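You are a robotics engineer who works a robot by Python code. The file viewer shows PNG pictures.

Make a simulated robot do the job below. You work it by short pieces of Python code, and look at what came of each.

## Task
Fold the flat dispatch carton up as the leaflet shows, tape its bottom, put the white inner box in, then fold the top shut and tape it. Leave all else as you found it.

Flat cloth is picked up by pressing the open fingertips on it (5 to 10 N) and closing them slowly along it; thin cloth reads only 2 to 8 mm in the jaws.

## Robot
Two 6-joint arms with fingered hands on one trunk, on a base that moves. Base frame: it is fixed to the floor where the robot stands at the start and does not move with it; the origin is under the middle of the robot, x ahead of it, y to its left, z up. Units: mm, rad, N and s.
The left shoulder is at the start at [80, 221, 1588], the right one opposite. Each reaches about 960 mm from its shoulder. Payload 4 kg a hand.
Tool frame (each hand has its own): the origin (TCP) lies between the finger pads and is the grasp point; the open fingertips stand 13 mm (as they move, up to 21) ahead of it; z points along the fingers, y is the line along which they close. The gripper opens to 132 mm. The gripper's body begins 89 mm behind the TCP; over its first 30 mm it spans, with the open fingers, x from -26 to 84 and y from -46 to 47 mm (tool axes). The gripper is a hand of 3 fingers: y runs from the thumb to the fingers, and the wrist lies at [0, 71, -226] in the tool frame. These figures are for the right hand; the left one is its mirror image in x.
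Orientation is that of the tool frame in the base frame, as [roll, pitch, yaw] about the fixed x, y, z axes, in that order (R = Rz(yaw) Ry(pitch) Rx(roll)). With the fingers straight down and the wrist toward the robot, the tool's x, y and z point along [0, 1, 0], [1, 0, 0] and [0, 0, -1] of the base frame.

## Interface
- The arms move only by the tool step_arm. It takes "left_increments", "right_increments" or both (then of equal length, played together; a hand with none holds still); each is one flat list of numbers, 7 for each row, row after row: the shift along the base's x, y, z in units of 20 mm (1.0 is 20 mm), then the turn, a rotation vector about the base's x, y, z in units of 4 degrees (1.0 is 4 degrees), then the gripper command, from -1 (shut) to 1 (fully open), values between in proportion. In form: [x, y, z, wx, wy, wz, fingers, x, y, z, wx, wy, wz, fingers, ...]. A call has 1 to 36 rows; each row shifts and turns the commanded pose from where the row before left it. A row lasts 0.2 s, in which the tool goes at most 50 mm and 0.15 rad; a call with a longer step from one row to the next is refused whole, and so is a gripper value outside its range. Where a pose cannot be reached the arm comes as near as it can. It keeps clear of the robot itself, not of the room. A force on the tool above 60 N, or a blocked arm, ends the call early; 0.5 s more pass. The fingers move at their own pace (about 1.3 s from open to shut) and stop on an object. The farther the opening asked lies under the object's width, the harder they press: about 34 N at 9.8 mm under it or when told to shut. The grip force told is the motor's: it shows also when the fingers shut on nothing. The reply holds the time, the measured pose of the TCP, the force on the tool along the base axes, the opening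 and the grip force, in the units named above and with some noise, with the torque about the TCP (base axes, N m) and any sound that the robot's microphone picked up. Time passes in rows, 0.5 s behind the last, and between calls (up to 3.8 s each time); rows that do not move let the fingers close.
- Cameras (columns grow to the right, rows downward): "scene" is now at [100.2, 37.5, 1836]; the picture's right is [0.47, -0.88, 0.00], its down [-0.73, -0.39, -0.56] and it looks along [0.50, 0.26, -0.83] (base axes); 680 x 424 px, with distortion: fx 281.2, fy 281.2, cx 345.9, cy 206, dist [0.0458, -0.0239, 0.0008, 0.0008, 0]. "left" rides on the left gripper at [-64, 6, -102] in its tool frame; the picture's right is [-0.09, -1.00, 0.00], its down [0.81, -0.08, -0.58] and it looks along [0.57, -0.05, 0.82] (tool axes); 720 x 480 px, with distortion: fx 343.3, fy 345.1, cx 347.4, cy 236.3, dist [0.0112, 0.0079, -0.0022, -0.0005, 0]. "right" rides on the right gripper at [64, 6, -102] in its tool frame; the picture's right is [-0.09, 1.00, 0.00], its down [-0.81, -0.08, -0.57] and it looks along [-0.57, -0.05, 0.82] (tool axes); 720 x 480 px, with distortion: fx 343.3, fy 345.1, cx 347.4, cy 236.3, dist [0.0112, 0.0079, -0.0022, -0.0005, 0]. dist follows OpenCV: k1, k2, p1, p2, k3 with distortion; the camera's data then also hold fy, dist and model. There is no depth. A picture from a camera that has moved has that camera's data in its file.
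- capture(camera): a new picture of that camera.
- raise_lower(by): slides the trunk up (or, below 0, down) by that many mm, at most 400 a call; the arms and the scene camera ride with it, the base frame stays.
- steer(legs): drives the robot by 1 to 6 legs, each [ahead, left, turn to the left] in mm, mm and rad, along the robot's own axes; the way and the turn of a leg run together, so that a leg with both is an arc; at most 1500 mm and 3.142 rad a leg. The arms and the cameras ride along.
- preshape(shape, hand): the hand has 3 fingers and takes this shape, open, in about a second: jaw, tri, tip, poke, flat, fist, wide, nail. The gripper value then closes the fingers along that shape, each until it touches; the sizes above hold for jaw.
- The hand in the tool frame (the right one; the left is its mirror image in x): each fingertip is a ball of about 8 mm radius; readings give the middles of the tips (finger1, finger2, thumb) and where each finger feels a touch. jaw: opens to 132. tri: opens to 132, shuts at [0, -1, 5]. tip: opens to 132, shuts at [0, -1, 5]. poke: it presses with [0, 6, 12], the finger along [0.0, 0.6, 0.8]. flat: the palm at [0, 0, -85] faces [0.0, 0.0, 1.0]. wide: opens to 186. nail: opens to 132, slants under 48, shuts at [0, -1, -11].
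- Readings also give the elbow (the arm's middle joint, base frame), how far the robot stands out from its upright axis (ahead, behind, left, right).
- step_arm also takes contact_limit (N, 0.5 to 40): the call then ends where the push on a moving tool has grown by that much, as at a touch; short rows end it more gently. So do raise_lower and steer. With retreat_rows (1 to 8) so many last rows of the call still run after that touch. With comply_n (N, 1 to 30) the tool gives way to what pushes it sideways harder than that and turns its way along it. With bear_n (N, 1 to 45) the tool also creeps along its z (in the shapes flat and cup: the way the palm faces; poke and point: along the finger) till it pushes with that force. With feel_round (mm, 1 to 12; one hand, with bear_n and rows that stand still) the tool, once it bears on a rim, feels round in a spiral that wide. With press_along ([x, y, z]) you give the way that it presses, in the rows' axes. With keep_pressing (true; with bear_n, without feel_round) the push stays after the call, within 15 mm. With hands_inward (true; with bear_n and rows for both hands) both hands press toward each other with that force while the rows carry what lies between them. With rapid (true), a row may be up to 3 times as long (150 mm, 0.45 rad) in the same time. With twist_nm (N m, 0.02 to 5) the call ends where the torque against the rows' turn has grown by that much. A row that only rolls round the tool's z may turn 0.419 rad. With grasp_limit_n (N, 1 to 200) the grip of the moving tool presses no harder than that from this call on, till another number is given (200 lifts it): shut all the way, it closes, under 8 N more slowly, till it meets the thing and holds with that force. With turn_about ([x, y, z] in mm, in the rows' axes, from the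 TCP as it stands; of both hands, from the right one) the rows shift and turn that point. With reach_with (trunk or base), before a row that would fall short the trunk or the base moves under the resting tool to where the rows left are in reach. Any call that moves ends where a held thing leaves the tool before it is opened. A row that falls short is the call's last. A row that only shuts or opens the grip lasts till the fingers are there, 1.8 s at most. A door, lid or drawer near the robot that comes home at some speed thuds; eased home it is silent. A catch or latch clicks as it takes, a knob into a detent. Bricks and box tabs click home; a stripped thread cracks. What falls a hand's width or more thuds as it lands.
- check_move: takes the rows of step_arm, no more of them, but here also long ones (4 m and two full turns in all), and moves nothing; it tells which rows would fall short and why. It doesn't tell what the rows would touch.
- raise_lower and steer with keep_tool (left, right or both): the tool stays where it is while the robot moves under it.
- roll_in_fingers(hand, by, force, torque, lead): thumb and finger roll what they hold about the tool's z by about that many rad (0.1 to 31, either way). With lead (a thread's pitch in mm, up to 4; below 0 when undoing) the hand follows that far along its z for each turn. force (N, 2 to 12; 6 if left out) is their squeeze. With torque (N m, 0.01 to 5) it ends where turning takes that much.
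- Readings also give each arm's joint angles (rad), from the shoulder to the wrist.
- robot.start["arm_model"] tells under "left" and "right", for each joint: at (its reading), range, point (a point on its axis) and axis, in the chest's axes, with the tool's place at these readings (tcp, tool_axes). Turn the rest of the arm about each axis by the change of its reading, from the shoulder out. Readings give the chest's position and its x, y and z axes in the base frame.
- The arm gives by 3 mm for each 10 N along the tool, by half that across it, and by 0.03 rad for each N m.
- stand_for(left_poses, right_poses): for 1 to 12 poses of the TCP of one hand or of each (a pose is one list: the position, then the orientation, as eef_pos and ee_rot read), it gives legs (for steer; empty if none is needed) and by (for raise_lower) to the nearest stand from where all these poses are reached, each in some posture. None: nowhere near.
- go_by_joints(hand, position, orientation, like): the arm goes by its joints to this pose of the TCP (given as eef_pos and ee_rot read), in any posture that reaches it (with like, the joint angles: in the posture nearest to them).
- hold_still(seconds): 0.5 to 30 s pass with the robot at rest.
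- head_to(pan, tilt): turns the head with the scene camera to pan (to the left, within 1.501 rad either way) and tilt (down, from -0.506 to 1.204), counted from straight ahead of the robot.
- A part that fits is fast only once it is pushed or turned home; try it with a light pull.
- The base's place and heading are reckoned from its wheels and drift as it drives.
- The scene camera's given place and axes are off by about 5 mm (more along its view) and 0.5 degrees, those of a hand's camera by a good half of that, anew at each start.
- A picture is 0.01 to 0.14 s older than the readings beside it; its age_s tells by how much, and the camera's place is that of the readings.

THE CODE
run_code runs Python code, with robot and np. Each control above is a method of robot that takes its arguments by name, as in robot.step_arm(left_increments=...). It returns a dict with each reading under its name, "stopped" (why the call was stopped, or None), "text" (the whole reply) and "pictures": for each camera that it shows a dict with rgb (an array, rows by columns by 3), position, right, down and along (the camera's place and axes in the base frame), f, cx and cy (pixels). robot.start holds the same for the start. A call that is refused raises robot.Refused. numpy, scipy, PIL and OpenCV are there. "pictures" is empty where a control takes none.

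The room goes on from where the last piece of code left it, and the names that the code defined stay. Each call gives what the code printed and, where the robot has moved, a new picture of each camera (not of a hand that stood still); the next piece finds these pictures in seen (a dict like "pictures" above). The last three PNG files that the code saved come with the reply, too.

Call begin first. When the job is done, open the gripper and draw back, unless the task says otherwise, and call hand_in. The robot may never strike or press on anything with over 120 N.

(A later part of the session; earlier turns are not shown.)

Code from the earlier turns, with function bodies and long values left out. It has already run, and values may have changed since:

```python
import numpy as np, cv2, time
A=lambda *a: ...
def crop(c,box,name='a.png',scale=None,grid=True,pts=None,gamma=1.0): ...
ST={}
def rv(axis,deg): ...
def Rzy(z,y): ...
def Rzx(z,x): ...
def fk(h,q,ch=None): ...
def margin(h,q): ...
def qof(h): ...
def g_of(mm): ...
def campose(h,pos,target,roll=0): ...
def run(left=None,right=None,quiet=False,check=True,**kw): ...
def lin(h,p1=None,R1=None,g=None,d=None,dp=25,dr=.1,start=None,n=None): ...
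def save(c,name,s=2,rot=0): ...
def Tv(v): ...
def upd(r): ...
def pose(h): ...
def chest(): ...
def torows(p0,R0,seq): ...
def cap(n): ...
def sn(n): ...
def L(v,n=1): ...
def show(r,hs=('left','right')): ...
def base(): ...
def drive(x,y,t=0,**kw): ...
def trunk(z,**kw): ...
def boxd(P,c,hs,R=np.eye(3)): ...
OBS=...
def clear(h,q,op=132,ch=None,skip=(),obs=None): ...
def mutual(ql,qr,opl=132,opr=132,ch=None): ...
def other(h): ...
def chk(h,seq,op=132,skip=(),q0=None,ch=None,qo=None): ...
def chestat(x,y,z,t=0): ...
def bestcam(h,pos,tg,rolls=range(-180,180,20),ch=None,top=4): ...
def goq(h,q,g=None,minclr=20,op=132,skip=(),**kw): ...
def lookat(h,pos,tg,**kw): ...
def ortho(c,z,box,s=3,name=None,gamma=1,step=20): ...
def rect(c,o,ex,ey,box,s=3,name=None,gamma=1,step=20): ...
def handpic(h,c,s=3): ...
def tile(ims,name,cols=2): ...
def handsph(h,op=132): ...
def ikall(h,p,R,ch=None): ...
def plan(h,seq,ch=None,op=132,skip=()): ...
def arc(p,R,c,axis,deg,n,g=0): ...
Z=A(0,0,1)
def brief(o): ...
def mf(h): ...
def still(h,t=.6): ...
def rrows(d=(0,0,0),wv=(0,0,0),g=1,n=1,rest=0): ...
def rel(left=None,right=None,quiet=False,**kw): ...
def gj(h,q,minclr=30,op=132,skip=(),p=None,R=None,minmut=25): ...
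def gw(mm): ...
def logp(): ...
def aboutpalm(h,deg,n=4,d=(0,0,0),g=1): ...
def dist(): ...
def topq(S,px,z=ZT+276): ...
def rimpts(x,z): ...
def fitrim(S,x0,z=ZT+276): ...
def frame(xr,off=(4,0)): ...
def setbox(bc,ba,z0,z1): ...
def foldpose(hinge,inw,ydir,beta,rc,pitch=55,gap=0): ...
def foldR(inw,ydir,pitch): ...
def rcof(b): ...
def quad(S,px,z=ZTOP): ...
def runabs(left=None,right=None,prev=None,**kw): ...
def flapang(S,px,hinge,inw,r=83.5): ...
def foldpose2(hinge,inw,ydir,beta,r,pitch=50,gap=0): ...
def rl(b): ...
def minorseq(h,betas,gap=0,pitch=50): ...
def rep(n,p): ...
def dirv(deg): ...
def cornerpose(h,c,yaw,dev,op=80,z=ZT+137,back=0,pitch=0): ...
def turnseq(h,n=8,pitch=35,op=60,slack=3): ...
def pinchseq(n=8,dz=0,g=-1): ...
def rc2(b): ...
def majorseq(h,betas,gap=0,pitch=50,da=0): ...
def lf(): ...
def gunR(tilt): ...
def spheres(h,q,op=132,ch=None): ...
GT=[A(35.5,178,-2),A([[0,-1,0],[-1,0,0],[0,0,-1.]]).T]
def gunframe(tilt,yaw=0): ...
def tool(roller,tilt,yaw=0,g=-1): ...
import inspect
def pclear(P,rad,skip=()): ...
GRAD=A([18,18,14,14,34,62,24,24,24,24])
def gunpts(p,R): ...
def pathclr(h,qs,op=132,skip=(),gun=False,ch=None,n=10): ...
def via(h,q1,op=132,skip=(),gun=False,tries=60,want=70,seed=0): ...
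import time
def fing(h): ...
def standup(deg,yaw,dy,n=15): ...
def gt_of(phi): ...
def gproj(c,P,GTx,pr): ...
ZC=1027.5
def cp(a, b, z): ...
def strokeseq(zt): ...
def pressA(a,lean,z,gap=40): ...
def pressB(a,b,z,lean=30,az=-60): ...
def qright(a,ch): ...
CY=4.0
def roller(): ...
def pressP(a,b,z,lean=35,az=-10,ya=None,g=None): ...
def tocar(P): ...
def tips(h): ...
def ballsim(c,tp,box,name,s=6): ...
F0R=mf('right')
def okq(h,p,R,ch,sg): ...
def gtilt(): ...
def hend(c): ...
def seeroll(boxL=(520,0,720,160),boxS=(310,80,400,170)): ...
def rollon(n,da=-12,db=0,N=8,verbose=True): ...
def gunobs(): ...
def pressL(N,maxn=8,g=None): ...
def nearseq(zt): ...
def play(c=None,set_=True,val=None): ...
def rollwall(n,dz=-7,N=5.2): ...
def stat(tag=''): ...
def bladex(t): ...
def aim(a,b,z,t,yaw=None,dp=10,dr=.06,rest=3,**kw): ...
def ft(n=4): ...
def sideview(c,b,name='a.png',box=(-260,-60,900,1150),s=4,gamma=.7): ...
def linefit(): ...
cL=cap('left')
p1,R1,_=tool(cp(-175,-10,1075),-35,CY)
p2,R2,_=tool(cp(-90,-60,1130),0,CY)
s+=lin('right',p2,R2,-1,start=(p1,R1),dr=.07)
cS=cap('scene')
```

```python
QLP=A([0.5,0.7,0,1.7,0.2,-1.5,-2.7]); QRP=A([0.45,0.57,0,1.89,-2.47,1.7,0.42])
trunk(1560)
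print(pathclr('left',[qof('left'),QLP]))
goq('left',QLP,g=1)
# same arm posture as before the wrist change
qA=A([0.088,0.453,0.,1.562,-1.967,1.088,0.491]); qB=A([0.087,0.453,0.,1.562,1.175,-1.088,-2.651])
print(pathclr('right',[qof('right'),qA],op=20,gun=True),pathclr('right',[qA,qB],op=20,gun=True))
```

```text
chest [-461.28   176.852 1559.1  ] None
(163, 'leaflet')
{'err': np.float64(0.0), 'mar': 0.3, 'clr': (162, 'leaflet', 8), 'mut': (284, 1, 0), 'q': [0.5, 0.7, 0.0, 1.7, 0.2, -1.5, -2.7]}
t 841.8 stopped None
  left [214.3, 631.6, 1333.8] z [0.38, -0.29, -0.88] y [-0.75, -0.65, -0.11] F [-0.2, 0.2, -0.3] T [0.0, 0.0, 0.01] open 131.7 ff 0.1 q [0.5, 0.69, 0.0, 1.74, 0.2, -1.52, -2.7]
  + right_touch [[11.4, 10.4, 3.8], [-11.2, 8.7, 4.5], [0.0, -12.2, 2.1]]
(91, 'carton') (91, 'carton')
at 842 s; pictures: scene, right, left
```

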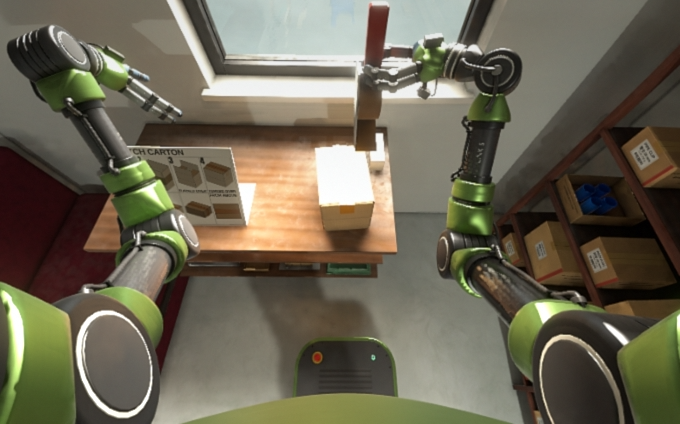

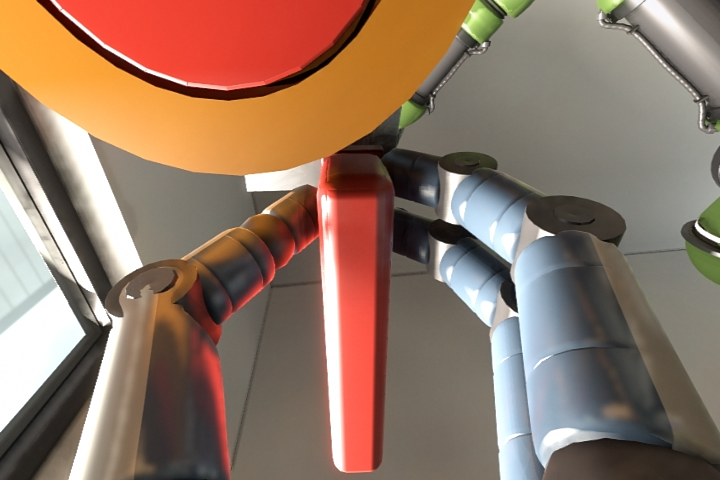

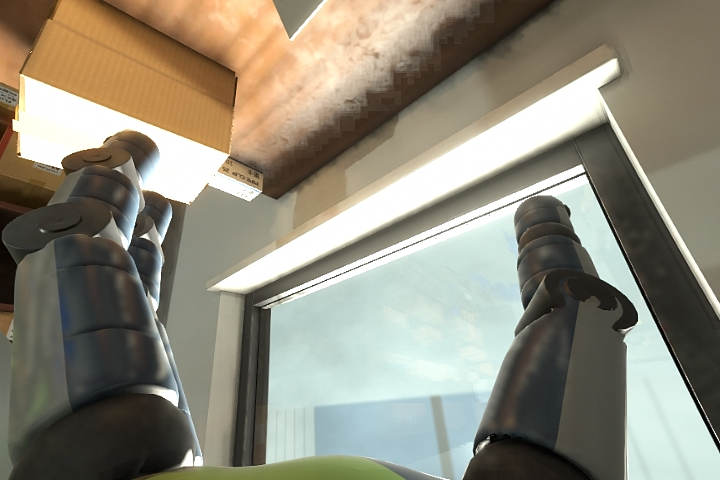

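```python
def slowq(h,q1,n=34,g=-1):
    q0=qof(h); seq=[(*fk(h,q0+(q1-q0)*s)[:2],g) for s in np.linspace(0,1,n+1)[1:]]
    return run(**{h:seq+[seq[-1]]*2},check=False)
slowq('right',qA,12); slowq('right',qB,34); stat()
drive(-258,421); print(pose('right')[0],chest()[0])
```

```text
t 845.3 stopped None
  right [205.8, 130.7, 1319.0] z [-0.02, 0.99, -0.14] y [-1.0, -0.01, 0.01] F [-0.3, -1.0, -3.5] T [0.03, 0.05, -0.01] open 19.4 ff 33.7 q [0.1, 0.44, 0.0, 1.58, -1.96, 1.1, 0.49]
  + left_mean force [-0.11, -0.06, -0.04]
  + right_mean force [0.39, 0.0, -4.03]
  + right_touch [[12.0, 10.4, 4.3], [-10.7, 9.1, 3.5], [0.2, -11.7, 2.1]]
t 852.7 stopped None
  right [208.4, 134.6, 1318.9] z [-0.01, 0.99, -0.14] y [-1.0, -0.01, 0.0] F [0.5, 0.3, -4.2] T [-0.0, 0.04, 0.0] open 19.4 ff 33.7 q [0.09, 0.44, 0.0, 1.57, 1.18, -1.09, -2.65]
  + left_mean force [0.34, 0.11, -0.01]
  + right_mean force [-0.79, -0.14, -3.66]
  + right_touch [[12.4, 10.5, 4.0], [-11.3, 9.1, 5.1], [0.1, -12.6, 3.3]]
 play [-3.7 -1.3] roller [ -47.1  -60.7 1137.2] tilt (1.4, 0.9) FR [-0.7  0.2  0.5] TR [-0.05 -0.02  0.  ] FL [ 0.4 -0.  -0. ] None 
base (array([-262.18 ,  407.624]), -0.0030000000000000027) None
[ 407.742  360.647 1318.   ] [-258.51   410.311 1558.7  ]
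at 856 s; pictures: scene, right, left
```

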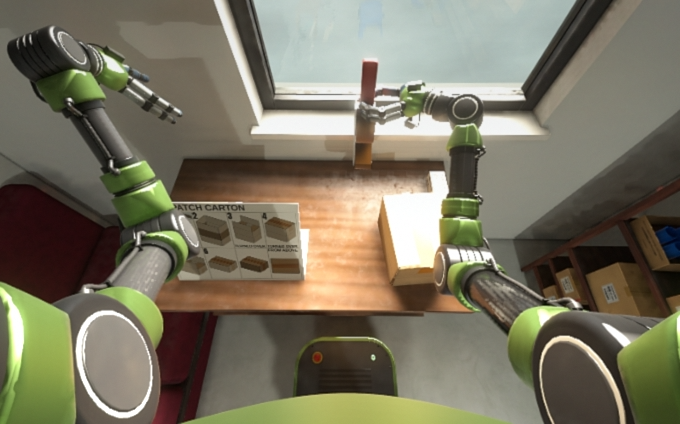

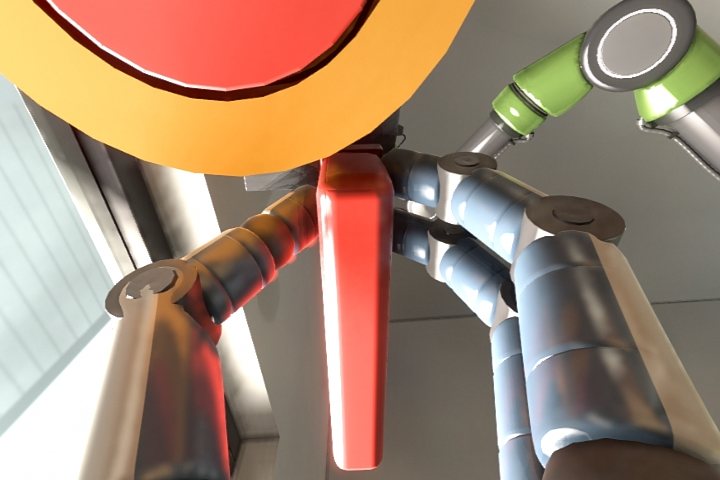

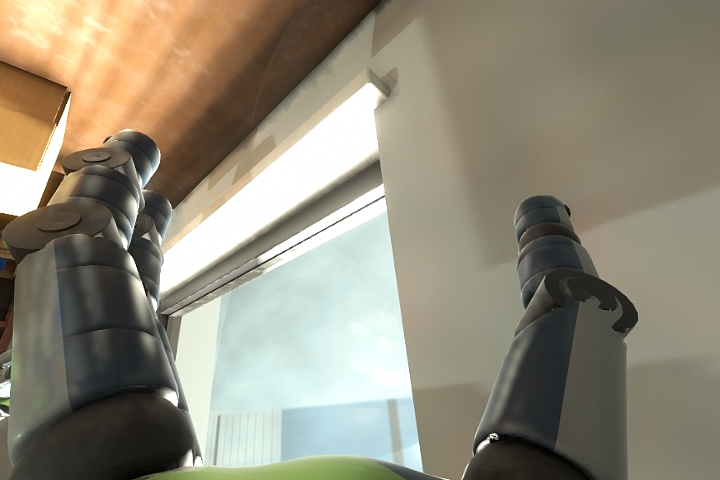

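```python
def laypose(th,yaw,xy,dz=0,g=-1):
    G=rv(Z,yaw)@rv(A([1.,0,0]),th); r=np.radians(th)
    h=max(12*np.sin(r)+25*np.cos(r),4*np.sin(r)+29*np.cos(r))
    return A([xy[0],xy[1],838+h+dz])+G@GT[0],G@GT[1],g
up=laypose(62,-12,(392,345),135)
s1=lin('right',up[0],up[1],-1,dp=15,dr=.06)
print(chk('right',s1,op=20),min(pclear(gunpts(a,b),GRAD) for a,b,_ in s1))
ch=chestat(*base()[0],1450)
s2=[laypose(62,-12,(392,345),25),laypose(56,-11,(392,345),4)]+[laypose(th,-11*th/56,(392,325+20*th/56),3*th/56) for th in np.linspace(52,0,14)]
print([(d['mar'],d['sing'],d['clr'],d['q0'],d['q1']) for d in plan('right',s2,ch,op=20,skip=('table',)) if d['q0'][5]<0], s2[-1][0])
```

```text
{'err': np.float64(0.0), 'mar': 0.33, 'clr': (138, 'sill', 8), 'mut': (363, 28, 28), 'q': [-0.13, 0.42, 0.0, 1.41, 0.55, -0.83, -2.6]} (49, 'sill')
[] [429.85  507.683 866.063]
at 856 s; pictures: none, as the robot has not moved
```

```python
for cz in (1450,1430,1410):
  for y0 in (325,310):
    ch=chestat(*base()[0],cz)
    s2=[laypose(62,-12,(388,y0+20),25),laypose(56,-11,(388,y0+20),4)]+[laypose(th,-11*th/56,(388,y0+20*th/56),3*th/56) for th in np.linspace(52,0,14)]
    print(cz,y0,[(d['mar'],d['sing'],d['clr'],d['q0'],d['q1']) for d in plan('right',s2,ch,op=20,skip=('table',)) if d['q0'][5]<0], s2[-1][0])
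```

```text
1450 325 [] [425.85  507.683 866.063]
1450 310 [] [425.85  492.683 866.063]
1430 325 [] [425.85  507.683 866.063]
1430 310 [(0.37, 0.8, (41, 'carton', 20), [-0.1, 0.41, 0.0, 1.49, 0.55, -0.89, -2.59], [-0.55, 0.88, 0.0, 0.41, -0.6, -0.8, -2.34])] [425.85  492.683 866.063]
1410 325 [(0.42, 0.86, (26, 'carton', 20), [-0.13, 0.43, 0.0, 1.52, 0.5, -0.92, -2.53], [-0.57, 0.89, 0.0, 0.46, -0.58, -0.86, -2.36])] [425.85  507.683 866.063]
1410 310 [(0.44, 0.9, (25, 'carton', 20), [-0.1, 0.42, 0.0, 1.52, 0.53, -0.94, -2.55], [-0.55, 0.82, 0.0, 0.59, -0.54, -0.9, -2.42])] [425.85  492.683 866.063]
at 856 s; pictures: none, as the robot has not moved
```

```python
drive(-240,425)
up=laypose(62,-12,(388,335),140)
s1=lin('right',up[0],up[1],-1,dp=15,dr=.06); print(chk('right',s1,op=20),min(pclear(gunpts(a,b),GRAD) for a,b,_ in s1))
run(right=s1+[s1[-1]]*2,quiet=True)
trunk(1445); stat()
s2=[laypose(62,-12,(388,335),15),laypose(58,-11,(388,335),8),laypose(55,-11,(388,335),3)]+[laypose(th,-11*th/56,(388,315+20*th/56),3*th/56) for th in np.linspace(52,0,18)]
print(chk('right',s2,op=20,skip=('table',)))
```

```text
base (array([-242.283,  427.205]), -0.0030000000000000027) None
{'err': np.float64(0.0), 'mar': 0.33, 'clr': (142, 'wall', 10), 'mut': (367, 28, 28), 'q': [-0.09, 0.35, 0.0, 1.54, 0.57, -0.89, -2.61]} (49, 'carton')
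chest [-236.678  428.21  1444.5  ] None
 play [-6.1 -1.1] roller [190.8 135.1 881.8] tilt (7.2, 25.5) FR [ 0.3 -0.3 -0.1] TR [ 0.09 -0.05 -0.02] FL [-0.4 -0.  -0.3] None 
{'err': np.float64(0.1), 'mar': 0.39, 'clr': (24, 'leaflet', 26), 'mut': (248, 0, 19), 'q': [-0.57, 0.77, 0.0, 0.58, -0.61, -0.88, -2.37]}
at 862 s; pictures: scene, right, left
```

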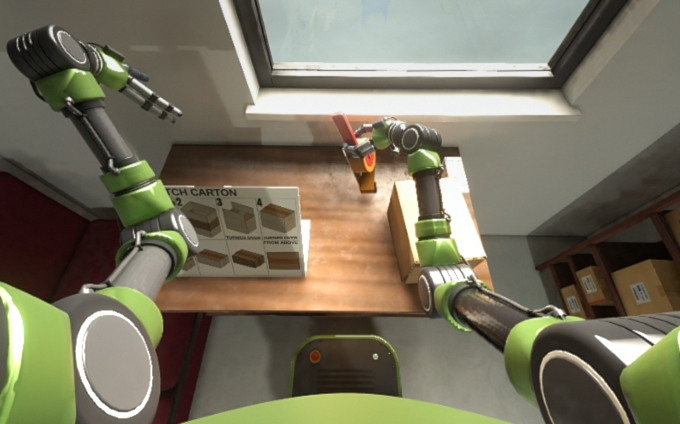

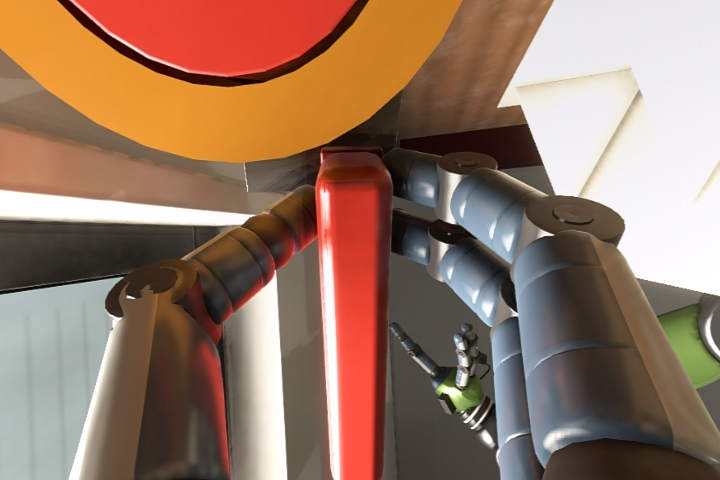

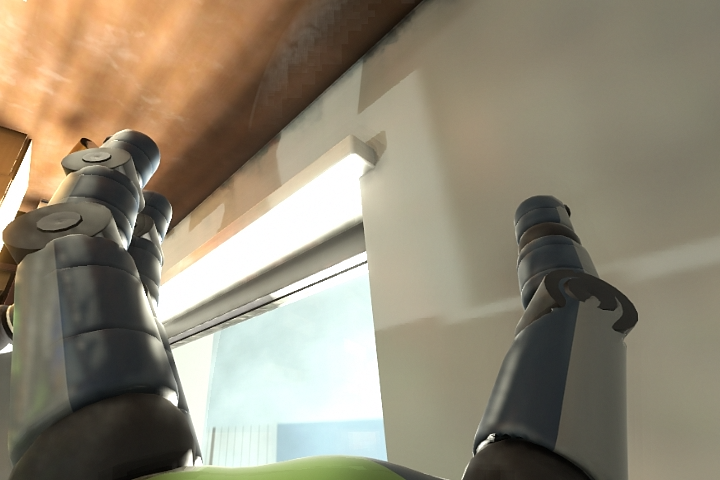

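```python
play(val=[-7,-1.1])
def layseq(x=388,y0=315,ths=np.linspace(52,0,18)):
    out=[]
    for th in ths:
        p_,R_,g_=laypose(th,-11*th/56,(x,y0+20*th/56),3*th/56)
        if th<10: R_=laypose(10,-11*th/56,(x,y0))[1]
        out.append((p_,R_,g_))
    return out
s2=layseq(ths=[62,58,55]); s2[0]=laypose(62,-12,(388,335),12)
run(right=s2+[s2[-1]]*3,quiet=True); print((mf('right')-F0R).round(1),Tv(ST['right_ft_torque']))
s3=layseq(); print(chk('right',s3,op=20,skip=('table',)))
run(right=s3[:9]+[s3[8]]*3,quiet=True); print((mf('right')-F0R).round(1),Tv(ST['right_ft_torque']),ST.pop('heard',''))
s3[-1]=(s3[-1][0]+A([0,0,2]),s3[-1][1],-1)
run(right=s3[9:]+[s3[-1]]*3); print((mf('right')-F0R).round(1),ST.pop('heard',''))
```

```text
[ 0.3 -0.1  0. ] [0.208 0.072 0.02 ]
{'err': np.float64(0.0), 'mar': 0.43, 'clr': (43, 'carton', 27), 'mut': (267, 0, 19), 'q': [-0.52, 0.66, 0.0, 0.79, -0.42, -0.86, -2.46]}
[0.5 0.3 1. ] [ 0.105  0.11  -0.04 ] 
t 869.4 stopped None
  right [424.9, 498.5, 867.0] z [-0.0, -0.01, -1.0] y [-1.0, -0.02, 0.0] F [-0.4, -0.1, -0.7] T [-0.26, 0.16, -0.02] open 19.5 ff 33.9 q [-0.52, 0.64, 0.0, 0.84, -0.42, -0.88, -2.47]
  + left_mean force [-0.13, 0.18, 0.22]
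  + right_mean force [-0.22, 0.78, -1.79]
  + right_touch [[12.2, 9.9, 2.4], [-11.3, 8.5, 5.1], [0.2, -12.2, 3.0]]
[0.2 0.8 2.4]
at 869 s; pictures: scene, right
```

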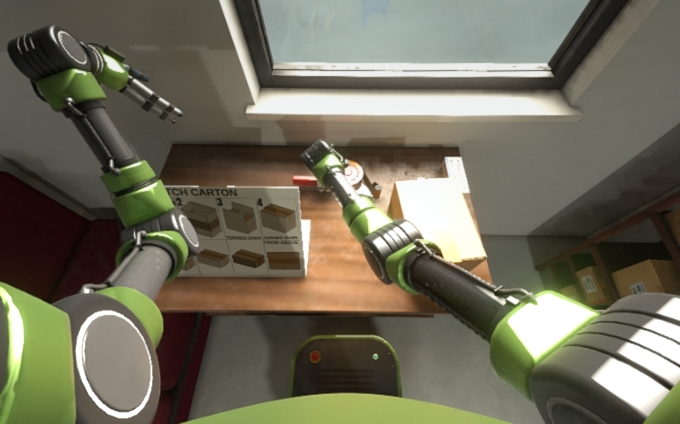

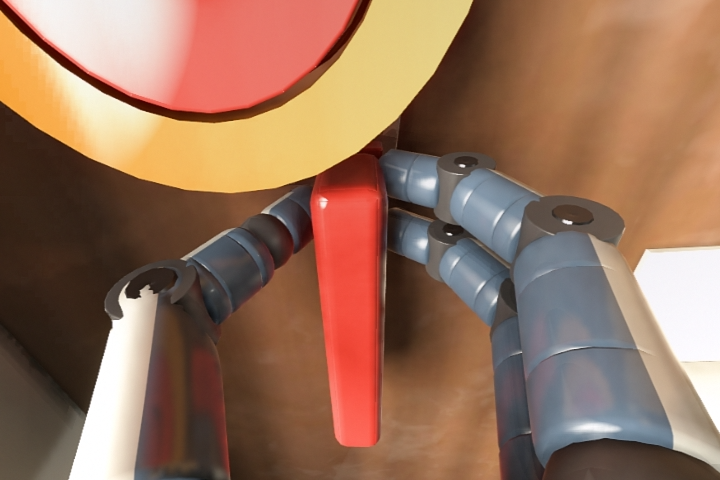

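```python
for i in range(4):
    rel(right=rrows((0,0,-1.5),g=-1,n=1,rest=3),quiet=True); f=(mf('right')-F0R); print(f.round(1))
    if f[2]>3.8: break
rel(right=rrows(g=g_of(30),n=1,rest=2)+rrows(g=g_of(55),n=1,rest=2)); PGUN=pose('right')
rel(right=rrows((0,-10,110),g=g_of(55),n=6,rest=2))
OBS['gun']=((445,460,860),(65,150,32),np.eye(3))
```

```text
[0.  0.9 3.1]
[-0.3  0.6  3.4]
[-0.2  0.1  3.7]
[-0.9  0.2  5.4]
t 875.7 stopped None
  right [426.8, 498.6, 861.8] z [0.0, -0.0, -1.0] y [-1.0, -0.01, -0.0] F [-0.3, -1.0, -0.3] T [-0.02, -0.02, 0.0] open 54.7 ff 0.0 q [-0.52, 0.64, 0.0, 0.81, -0.42, -0.86, -2.46]
  + left_mean force [-0.12, -0.08, 0.13]
  + right_mean force [-0.13, -0.35, 0.5]
t 877.5 stopped None
  right [425.7, 486.6, 971.4] z [0.0, -0.0, -1.0] y [-1.0, -0.01, -0.0] F [0.5, 0.7, -0.8] T [0.01, 0.01, -0.01] open 54.7 ff 0.0 q [-0.5, 0.6, 0.0, 1.2, -0.33, -1.18, -2.63]
  + left_mean force [0.29, 0.04, -0.09]
  + right_mean force [0.11, -0.36, 0.64]
at 877 s; pictures: scene, right
```

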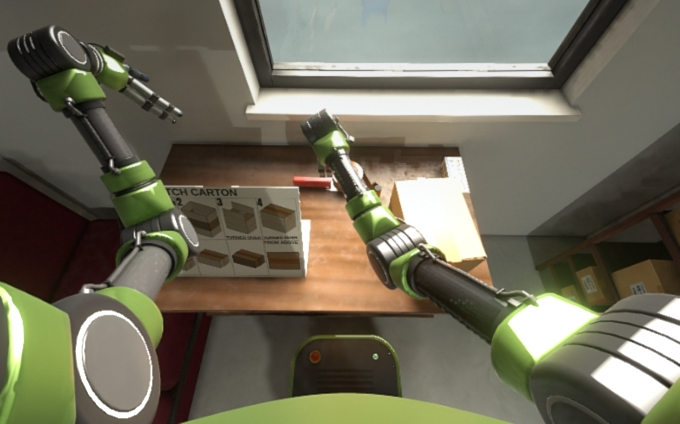

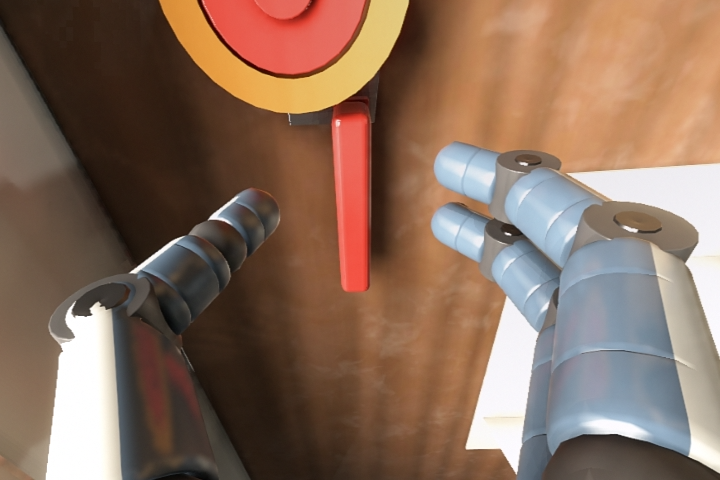

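```python
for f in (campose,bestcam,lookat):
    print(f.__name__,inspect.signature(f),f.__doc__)
rel(right=rrows((0,-40,120),g=1,n=5),quiet=True)
res=[]
for yaw in range(0,360,30):
  for lean in (0,15):
    x_=dirv(yaw); z_=-Z*np.cos(np.radians(lean))-dirv(0)*np.sin(np.radians(lean)); R=Rzx(z_,x_)
    p=A([410,190,1130.])
    cam=p+R@A([64,6,-102]); al=R@A([-.57,-.05,.82]); dn=R@A([-.81,-.08,-.57]); rt=R@A([-.09,1,0])
    d=A([330,200,1000])-cam; u=347+343*(d@rt)/(d@al); v=236+345*(d@dn)/(d@al)
    for q in ikall('right',p,R):
        if margin('right',q)>.15 and 100<u<620 and 20<v<400: print(yaw,lean,round(u),round(v),np.round(cam),np.round(q,2),clear('right',q,132)[:2])
```

```text
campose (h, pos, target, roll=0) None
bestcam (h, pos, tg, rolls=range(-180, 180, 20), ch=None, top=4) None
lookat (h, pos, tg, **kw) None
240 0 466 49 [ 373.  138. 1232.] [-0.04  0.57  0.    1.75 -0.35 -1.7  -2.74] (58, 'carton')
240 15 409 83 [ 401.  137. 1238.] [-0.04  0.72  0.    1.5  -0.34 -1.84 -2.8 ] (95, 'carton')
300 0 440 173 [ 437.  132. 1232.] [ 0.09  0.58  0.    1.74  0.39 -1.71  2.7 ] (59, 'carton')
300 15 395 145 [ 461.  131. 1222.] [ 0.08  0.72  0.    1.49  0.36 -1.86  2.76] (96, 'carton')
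at 879 s; pictures: scene, right
```

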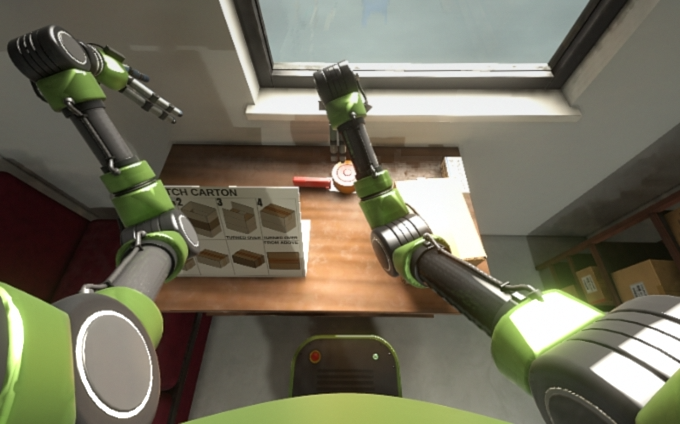

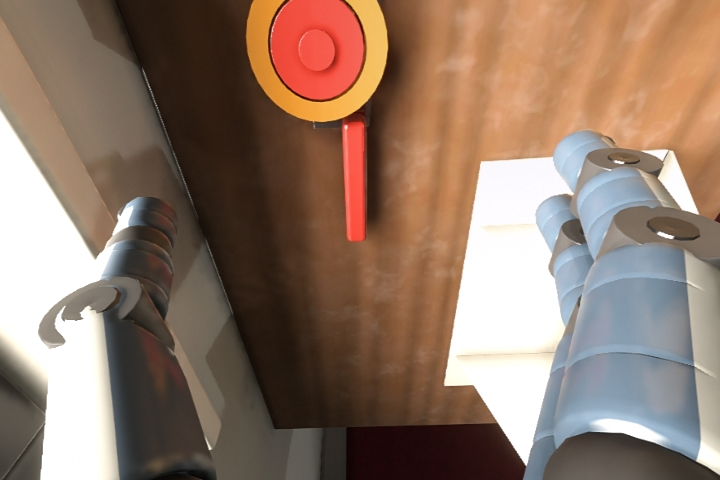

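```python
R=Rzx(-Z*np.cos(np.radians(8))-dirv(0)*np.sin(np.radians(8)),dirv(243))
s=lin('right',A([430,330,1135.]),R,1); s+=lin('right',A([440,150,1135.]),R,1,start=s[-1][:2])
print(chk('right',s))
run(right=s+[s[-1]]*2)
c=cap('right'); save(c,'a.png')
```

```text
{'err': np.float64(0.0), 'mar': 0.15, 'clr': (71, 'sill', 8), 'mut': (320, 29, 27), 'q': [0.04, 0.72, 0.0, 1.5, -0.28, -1.71, -2.85]}
t 882.2 stopped None
  right [439.5, 149.0, 1134.6] z [-0.14, -0.0, -0.99] y [-0.89, 0.45, 0.12] F [1.4, -0.2, 0.7] T [-0.01, -0.02, 0.03] open 131.8 ff 0.1 q [0.04, 0.71, 0.0, 1.53, -0.28, -1.72, -2.86]
  + left_mean force [0.38, 0.28, -0.16]
  + right_mean force [0.4, -0.23, -0.37]
at 882 s; pictures: scene, right, a.png
```

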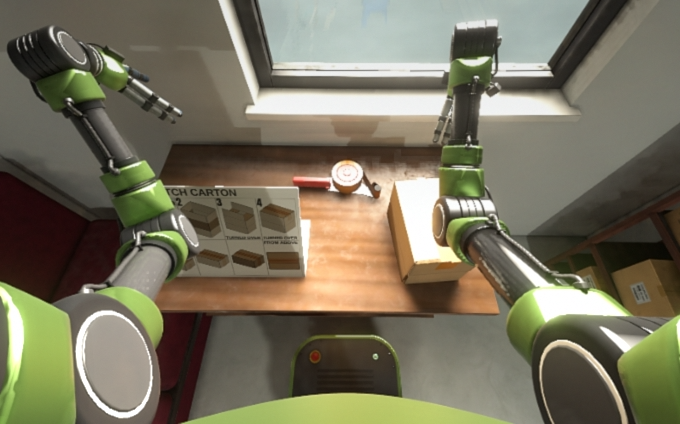

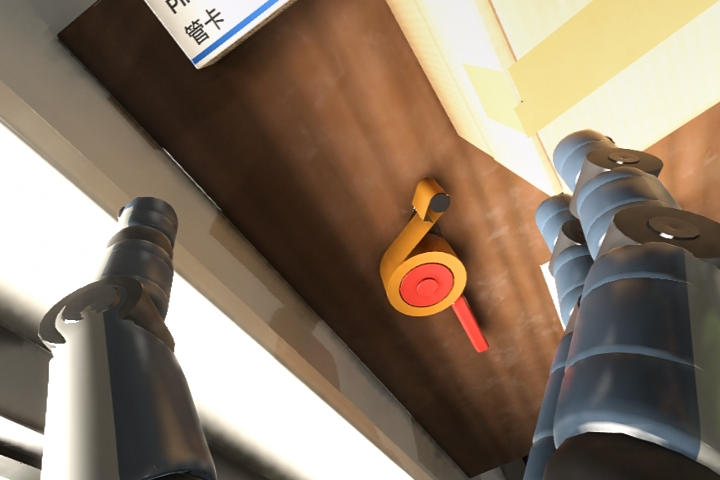

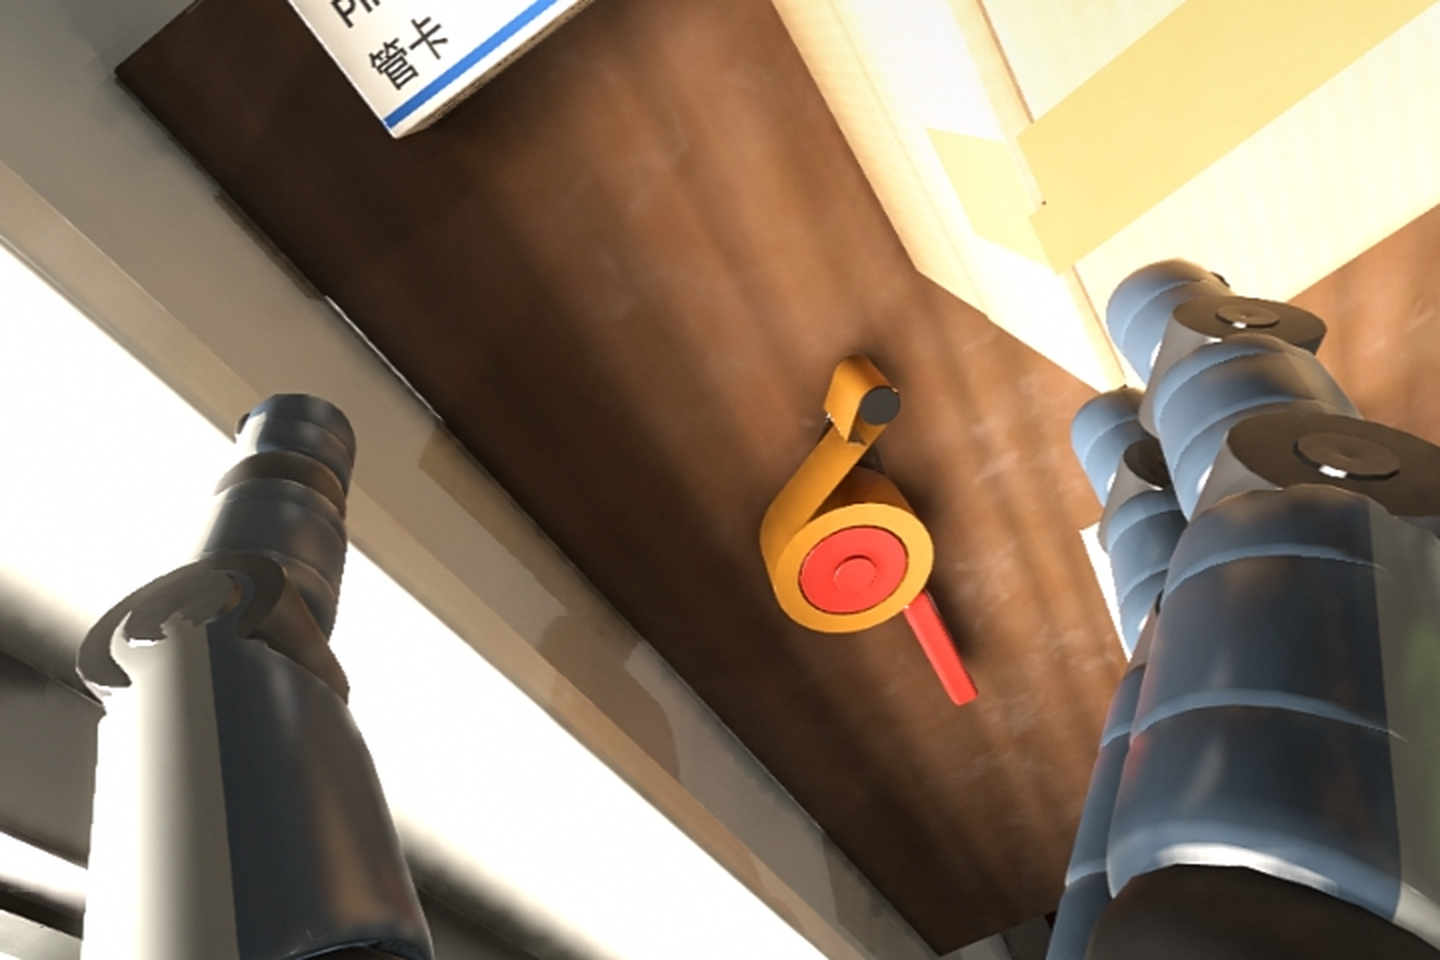

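```python
rect(c,cp(124,0,0),dirv(CY+90),Z,(-100,100,830,1050),4,'a.png',2.5)
s=lin('right',A([270,60,1150.]),Rzx(-Z,dirv(255)),1); print(chk('right',s))
run(right=s+[s[-1]]*2,quiet=True)
c=cap('right'); ortho(c,ZC,(50,360,80,310),3,'b.png',2.5)
```

```text
{'err': np.float64(16.3), 'mar': 0.0, 'clr': (48, 'carton', 27), 'mut': (375, 28, 28), 'q': [0.33, 0.37, 0.0, 2.2, 0.05, -1.87, -3.0]}
Traceback (most recent call last):
  File "code188", line 3, in <module>
    run(right=s+[s[-1]]*2,quiet=True)
    ~~~^^^^^^^^^^^^^^^^^^^^^^^^^^^^^^
Exception: right unreachable [(3, np.float64(2.2), np.float64(0.024), [0.15, 0.52, 0.0, 1.9, -0.15, -1.8, -3.0]), (4, np.float64(5.9), np.float64(0.065), [0.19, 0.48, 0.0, 1.99, -0.11, -1.82, -3.0]), (5, np.float64(9.4), np.float64(0.104), [0.23, 0.44, 0.0, 2.07, -0.06, -1.84, -3.0])]
at 882 s; pictures: a.png
```

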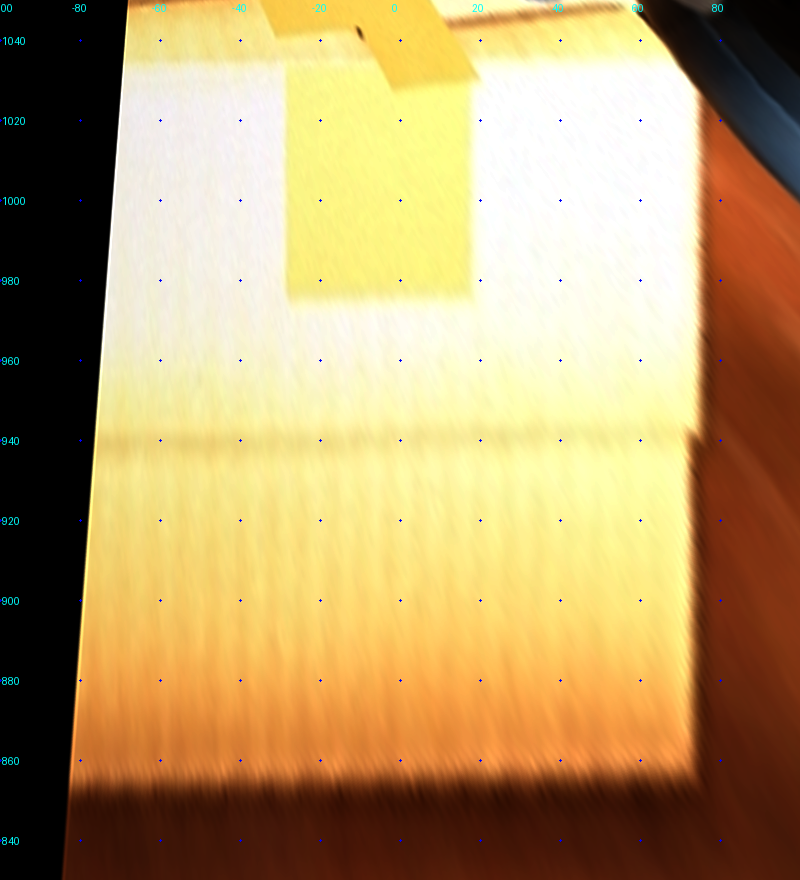

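```python
s=lin('right',A([300,110,1160.]),Rzx(-Z,dirv(232)),1); print(chk('right',s))
run(right=s+[s[-1]]*2,quiet=True)
c=cap('right'); ortho(c,ZC,(50,360,80,310),3,'b.png',2.5)
```

```text
{'err': np.float64(0.0), 'mar': 0.09, 'clr': (45, 'carton', 27), 'mut': (374, 28, 28), 'q': [0.12, 0.43, 0.0, 2.13, -0.36, -1.91, -2.84]}
at 884 s; pictures: scene, right, b.png
```

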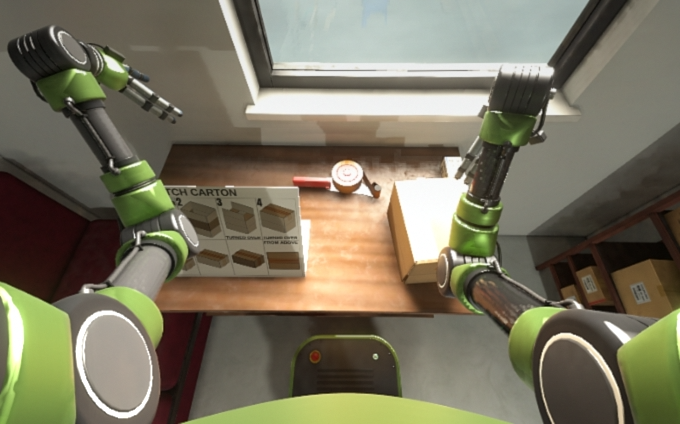

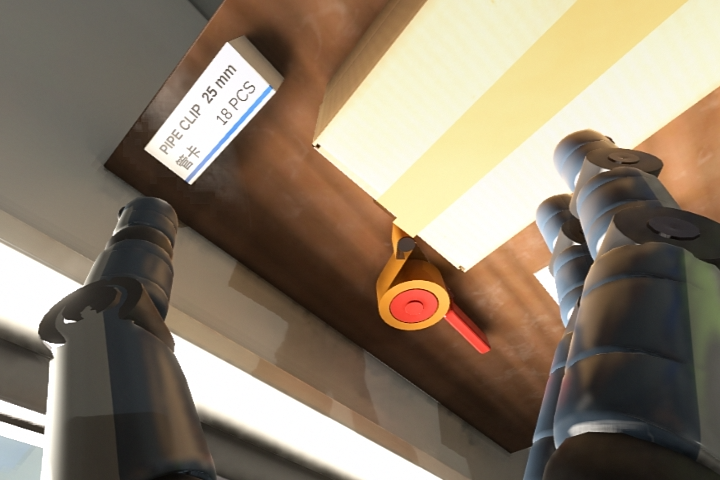

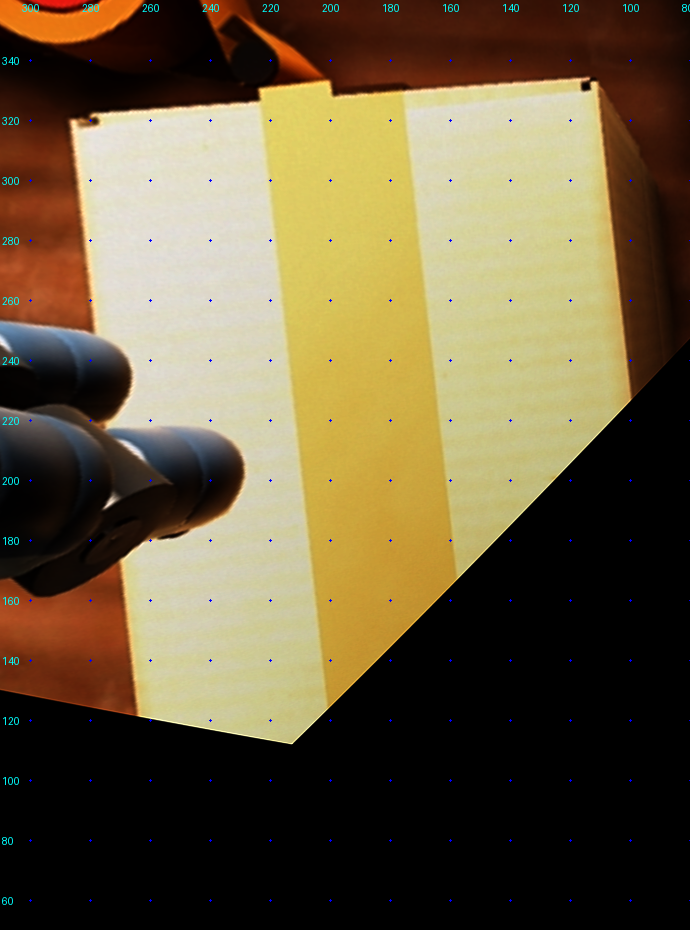

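```python
CC=A([204,185.5]); CY=6.1; setbox(A([CC[0],CC[1],0]),dirv(CY),838,ZC)
def sidepose(h,c,yaw,t,half=87.5,gap=0,op=34):
    f=dirv(yaw); l=dirv(yaw+90); sg=1 if h=='right' else -1
    R=rv(l,t)@Rzy(sg*l,-f)
    return A(c)-sg*l*(half+13+gap),R,g_of(op)
def flipseq(h,t0,d,c0,yaw0,c1,yaw1,zg=957,n=12):
    s=[sidepose(h,(*c0,zg),yaw0,t0,gap=25),sidepose(h,(*c0,zg),yaw0,t0),sidepose(h,(*c0,1035),yaw0,t0)]
    for k in np.linspace(0,1,n+1)[1:]:
        c=A(c0)+(A(c1)-A(c0))*k; s.append(sidepose(h,(*c,1035),yaw0+(yaw1-yaw0)*k,t0+d*180*k))
    s+=[sidepose(h,(*c1,838+1027.5-zg),yaw1,t0+d*180),sidepose(h,(*c1,838+1027.5-zg),yaw1,t0+d*180,gap=25)]
    return s
t=time.time()
for b,cz in (((-380,165),1380),((-440,165),1330)):
    ch=chestat(*b,cz)
    for t0,d in ((-90,1),(-60,1),(-30,1),(0,1),(0,-1),(90,-1),(-120,1),(180,-1),(-180,1)):
        out=[]
        for h in ('left','right'):
            o=plan(h,flipseq(h,t0,d,CC,CY,(190,150),0),ch,op=34,skip=('carton',))
            out.append([(x['mar'],x['sing'],x['clr'][:2],x['q0'][4:]) for x in o[:1]])
        print(b,cz,t0,d,out)
print(time.time()-t)
```

```text
(-380, 165) 1380 -90 1 [[(0.03, 1.07, (-31, 'leaflet'), [-0.95, 1.97, -1.77])], []]
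(-380, 165) 1380 -60 1 [[], []]
(-380, 165) 1380 -30 1 [[], []]
(-380, 165) 1380 0 1 [[], []]
(-380, 165) 1380 0 -1 [[], []]
(-380, 165) 1380 90 -1 [[], []]
(-380, 165) 1380 -120 1 [[], []]
(-380, 165) 1380 180 -1 [[], []]
(-380, 165) 1380 -180 1 [[], []]
(-440, 165) 1330 -90 1 [[(0.09, 1.03, (-31, 'leaflet'), [-0.93, 1.92, -1.74])], []]
(-440, 165) 1330 -60 1 [[], []]
(-440, 165) 1330 -30 1 [[], []]
(-440, 165) 1330 0 1 [[], []]
(-440, 165) 1330 0 -1 [[], []]
(-440, 165) 1330 90 -1 [[], []]
(-440, 165) 1330 -120 1 [[], []]
(-440, 165) 1330 180 -1 [[], []]
(-440, 165) 1330 -180 1 [[], []]
20.64334464073181
at 884 s; pictures: none, as the robot has not moved
```

```python
def sidepose(h,c,yaw,t,gap=0,lean=33,half=87.5):
    f=dirv(yaw); l=dirv(yaw+90); sg=1 if h=='right' else -1; r=np.radians(lean)
    R=rv(l,t)@Rzy(sg*l*np.cos(r)+f*np.sin(r),-f)
    return A(c)-sg*l*(half+8+gap)-R@A([0,11.5,4.6]),R,g_of(8)
def tumble(h,c0,yaw0,c1,yaw1,zl=1040,t0=0,n=8):
    s=[sidepose(h,c0,yaw0,t0,gap=25),sidepose(h,c0,yaw0,t0),sidepose(h,(c0[0],c0[1],zl),yaw0,t0)]
    for k in np.linspace(0,1,n+1)[1:]:
        c=A(c0)+(A(c1)-A(c0))*k; s.append(sidepose(h,(c[0],c[1],zl),yaw0+(yaw1-yaw0)*k,t0+90*k))
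    return s+[sidepose(h,c1,yaw1,t0+90),sidepose(h,c1,yaw1,t0+90,gap=25)]
for b,cz in (((-380,180),1400),((-440,180),1400),((-440,180),1330),((-500,180),1330)):
    ch=chestat(*b,cz)
    for t0 in (0,-15):
      for c0,y0,c1 in (((204,185.5,962),CY,(215,175,962)),((215,175,962),0,(180,175,903.5))):
        out=[]
        for h in ('left','right'):
            o=plan(h,tumble(h,c0,y0,c1,0,t0=t0),ch,op=8,skip=('carton',))
            out.append([(x['mar'],x['sing'],x['clr'][:2],x['q0'][4:]) for x in o[:1]])
        print(b,cz,t0,out)
```

```text
(-380, 180) 1400 0 [[], []]
(-380, 180) 1400 0 [[], []]
(-380, 180) 1400 -15 [[(0.04, 0.28, (21, 'table'), [-0.66, 0.57, -0.98])], [(0.04, 0.52, (28, 'table'), [-0.93, 0.76, -0.71])]]
(-380, 180) 1400 -15 [[(0.03, 0.39, (21, 'table'), [-0.8, 0.65, -0.83])], [(0.04, 0.42, (30, 'table'), [-0.83, 0.67, -0.81])]]
(-440, 180) 1400 0 [[(0.02, 0.26, (40, 'table'), [-1.36, 0.32, -0.22])], [(0.02, 0.52, (41, 'table'), [-1.42, 0.58, -0.18])]]
(-440, 180) 1400 0 [[], []]
(-440, 180) 1400 -15 [[(0.03, 0.27, (21, 'table'), [-0.62, 0.56, -1.02])], [(0.04, 0.5, (28, 'table'), [-0.87, 0.76, -0.78])]]
(-440, 180) 1400 -15 [[(0.03, 0.38, (21, 'table'), [-0.75, 0.65, -0.89])], [(0.04, 0.4, (30, 'table'), [-0.78, 0.67, -0.87])]]
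(-440, 180) 1330 0 [[], []]
(-440, 180) 1330 0 [[], []]
(-440, 180) 1330 -15 [[(0.04, 0.25, (21, 'table'), [-0.9, 0.41, -0.71])], [(0.04, 0.51, (28, 'table'), [-1.1, 0.64, -0.48])]]
(-440, 180) 1330 -15 [[(0.0, 0.37, (21, 'table'), [-1.01, 0.51, -0.58])], [(0.0, 0.4, (30, 'table'), [-1.03, 0.53, -0.56])]]
(-500, 180) 1330 0 [[(0.03, 0.26, (40, 'table'), [1.22, -0.32, -2.78])], [(0.02, 0.5, (41, 'table'), [-1.66, 0.55, 0.11])]]
(-500, 180) 1330 0 [[], []]
(-500, 180) 1330 -15 [[(0.03, 0.25, (21, 'table'), [-0.83, 0.41, -0.79])], [(0.04, 0.51, (28, 'table'), [-1.01, 0.65, -0.59])]]
(-500, 180) 1330 -15 [[(0.03, 0.37, (21, 'table'), [-0.92, 0.53, -0.69])], [(0.04, 0.39, (30, 'table'), [-0.94, 0.54, -0.67])]]
at 884 s; pictures: none, as the robot has not moved
```

```python
for b,cz in (((-380,180),1500),((-340,180),1560),((-400,180),1560),((-440,180),1500)):
    ch=chestat(*b,cz)
    for t0,zl in ((0,1035),(-10,1035)):
      for c0,y0,c1 in (((204,185.5,962),CY,(215,175,962)),((215,175,962),0,(180,175,903.5))):
        out=[]
        for h in ('left','right'):
            o=plan(h,tumble(h,c0,y0,c1,0,zl=zl,t0=t0),ch,op=8,skip=('carton',))
            out.append([(x['mar'],x['sing'],x['clr'][:2],x['q0'][3:],x['q1'][3:]) for x in o[:1]])
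        print(b,cz,t0,out)
```

```text
(-380, 180) 1500 0 [[(0.02, 0.3, (40, 'table'), [1.3, -0.77, 0.5, -0.87], [1.21, -2.85, 1.63, 1.48])], [(0.02, 0.54, (41, 'table'), [1.1, -1.06, 0.71, -0.64], [1.21, -2.85, 1.63, 1.46])]]
(-380, 180) 1500 0 [[(0.02, 0.41, (35, 'table'), [1.18, -0.92, 0.59, -0.74], [1.16, -2.85, 1.5, 1.43])], [(0.02, 0.44, (35, 'table'), [1.17, -0.95, 0.61, -0.72], [1.15, -2.85, 1.5, 1.41])]]
(-380, 180) 1500 -10 [[(0.03, 0.3, (30, 'table'), [1.13, -0.53, 0.73, -1.15], [1.34, -2.83, 1.5, 1.43])], [(0.03, 0.53, (32, 'table'), [0.9, -0.79, 0.9, -0.94], [1.33, -2.82, 1.5, 1.41])]]
(-380, 180) 1500 -10 [[(0.03, 0.4, (30, 'table'), [1.0, -0.66, 0.8, -1.05], [1.28, -2.82, 1.37, 1.38])], [(0.04, 0.43, (33, 'table'), [0.99, -0.69, 0.82, -1.02], [1.27, -2.82, 1.37, 1.35])]]
(-340, 180) 1560 0 [[(0.02, 0.29, (40, 'table'), [1.08, -0.6, 0.68, -1.08], [1.18, -2.85, 1.5, 1.43])], [(0.02, 0.53, (41, 'table'), [0.87, -0.9, 0.84, -0.88], [1.17, -2.85, 1.51, 1.41])]]
(-340, 180) 1560 0 [[(0.02, 0.4, (35, 'table'), [0.96, -0.75, 0.75, -0.97], [1.08, -2.84, 1.36, 1.37])], [(0.02, 0.43, (35, 'table'), [0.95, -0.78, 0.77, -0.95], [1.07, -2.84, 1.36, 1.35])]]
(-340, 180) 1560 -10 [[(0.03, 0.3, (30, 'table'), [0.87, -0.45, 0.95, -1.28], [1.29, -2.82, 1.37, 1.37])], [(0.03, 0.51, (32, 'table'), [0.56, -0.7, 1.11, -1.15], [1.29, -2.82, 1.37, 1.35])]]
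(-340, 180) 1560 -10 [[(0.03, 0.4, (30, 'table'), [0.7, -0.57, 1.02, -1.21], [1.19, -2.8, 1.22, 1.31])], [(0.03, 0.43, (33, 'table'), [0.69, -0.6, 1.03, -1.19], [1.18, -2.8, 1.22, 1.29])]]
(-400, 180) 1560 0 [[(0.02, 0.27, (40, 'table'), [0.89, -0.54, 0.68, -1.13], [0.85, -2.84, 1.39, 1.41])], [(0.02, 0.51, (41, 'table'), [0.52, -0.79, 0.9, -1.01], [0.84, -2.84, 1.39, 1.39])]]
(-400, 180) 1560 0 [[(0.02, 0.38, (35, 'table'), [0.69, -0.67, 0.78, -1.06], [0.74, -2.83, 1.24, 1.35])], [(0.02, 0.41, (35, 'table'), [0.68, -0.7, 0.8, -1.04], [0.72, -2.83, 1.24, 1.33])]]
(-400, 180) 1560 -10 [[(0.03, 0.29, (30, 'table'), [0.59, -0.4, 1.0, -1.34], [1.02, -2.81, 1.28, 1.36])], []]
(-400, 180) 1560 -10 [[], []]
(-440, 180) 1500 0 [[(0.02, 0.29, (40, 'table'), [1.11, -0.71, 0.5, -0.93], [0.87, -2.85, 1.5, 1.45])], [(0.02, 0.51, (41, 'table'), [0.83, -0.96, 0.72, -0.75], [0.86, -2.85, 1.5, 1.43])]]
(-440, 180) 1500 0 [[(0.02, 0.4, (35, 'table'), [0.95, -0.84, 0.6, -0.83], [0.83, -2.84, 1.38, 1.41])], [(0.02, 0.42, (35, 'table'), [0.94, -0.87, 0.62, -0.81], [0.82, -2.84, 1.38, 1.39])]]
(-440, 180) 1500 -10 [[(0.03, 0.29, (30, 'table'), [0.92, -0.48, 0.75, -1.21], [1.05, -2.82, 1.4, 1.41])], [(0.03, 0.51, (32, 'table'), [0.53, -0.7, 0.98, -1.07], [1.04, -2.82, 1.4, 1.39])]]
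(-440, 180) 1500 -10 [[(0.03, 0.4, (30, 'table'), [0.71, -0.59, 0.85, -1.13], [1.0, -2.81, 1.28, 1.36])], [(0.03, 0.42, (33, 'table'), [0.7, -0.61, 0.87, -1.11], [0.99, -2.81, 1.28, 1.34])]]
at 884 s; pictures: none, as the robot has not moved
```

```python
sidepose.__defaults__=(0,20,87.5)
for b,cz in (((-380,180),1480),((-420,180),1450)):
    ch=chestat(*b,cz)
    for t0,zl in ((0,1035),):
      for c0,y0,c1 in (((204,185.5,962),CY,(215,165,962)),((215,165,962),0,(180,165,903.5))):
        out=[]
        for h in ('left','right'):
            o=plan(h,tumble(h,c0,y0,c1,0,zl=zl,t0=t0),ch,op=8,skip=('carton',))
            out.append([(x['mar'],x['sing'],x['clr'],x['q0'],x['q1'][3:]) for x in o[:1]])
        print(b,cz,t0,out)
```

```text
(-380, 180) 1480 0 [[(0.23, 0.6, (18, 'leaflet', 19), [0.25, -0.01, 0.0, 1.26, -1.19, 0.73, -0.49], [1.12, -2.62, 1.61, 1.41])], [(0.21, 0.83, (43, 'table', 16), [0.25, 0.2, 0.0, 1.0, -1.28, 0.93, -0.46], [1.09, -2.63, 1.63, 1.36])]]
(-380, 180) 1480 0 [[(0.19, 0.68, (19, 'leaflet', 19), [0.21, 0.11, 0.0, 1.12, -1.22, 0.79, -0.49], [1.06, -2.62, 1.49, 1.34])], [(0.16, 0.75, (24, 'table', 10), [0.28, 0.13, 0.0, 1.09, -1.26, 0.86, -0.46], [1.03, -2.63, 1.51, 1.28])]]
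(-420, 180) 1450 0 [[(0.22, 0.58, (18, 'leaflet', 19), [0.22, 0.07, 0.0, 1.27, -1.27, 0.68, -0.38], [1.02, -2.62, 1.62, 1.43])], [(0.2, 0.81, (43, 'table', 16), [0.23, 0.28, 0.0, 0.98, -1.32, 0.9, -0.39], [0.99, -2.63, 1.63, 1.38])]]
(-420, 180) 1450 0 [[(0.16, 0.66, (19, 'leaflet', 19), [0.19, 0.19, 0.0, 1.11, -1.27, 0.75, -0.4], [0.98, -2.62, 1.52, 1.36])], [(0.14, 0.72, (24, 'table', 10), [0.26, 0.21, 0.0, 1.08, -1.3, 0.82, -0.38], [0.95, -2.63, 1.53, 1.31])]]
at 884 s; pictures: none, as the robot has not moved
```

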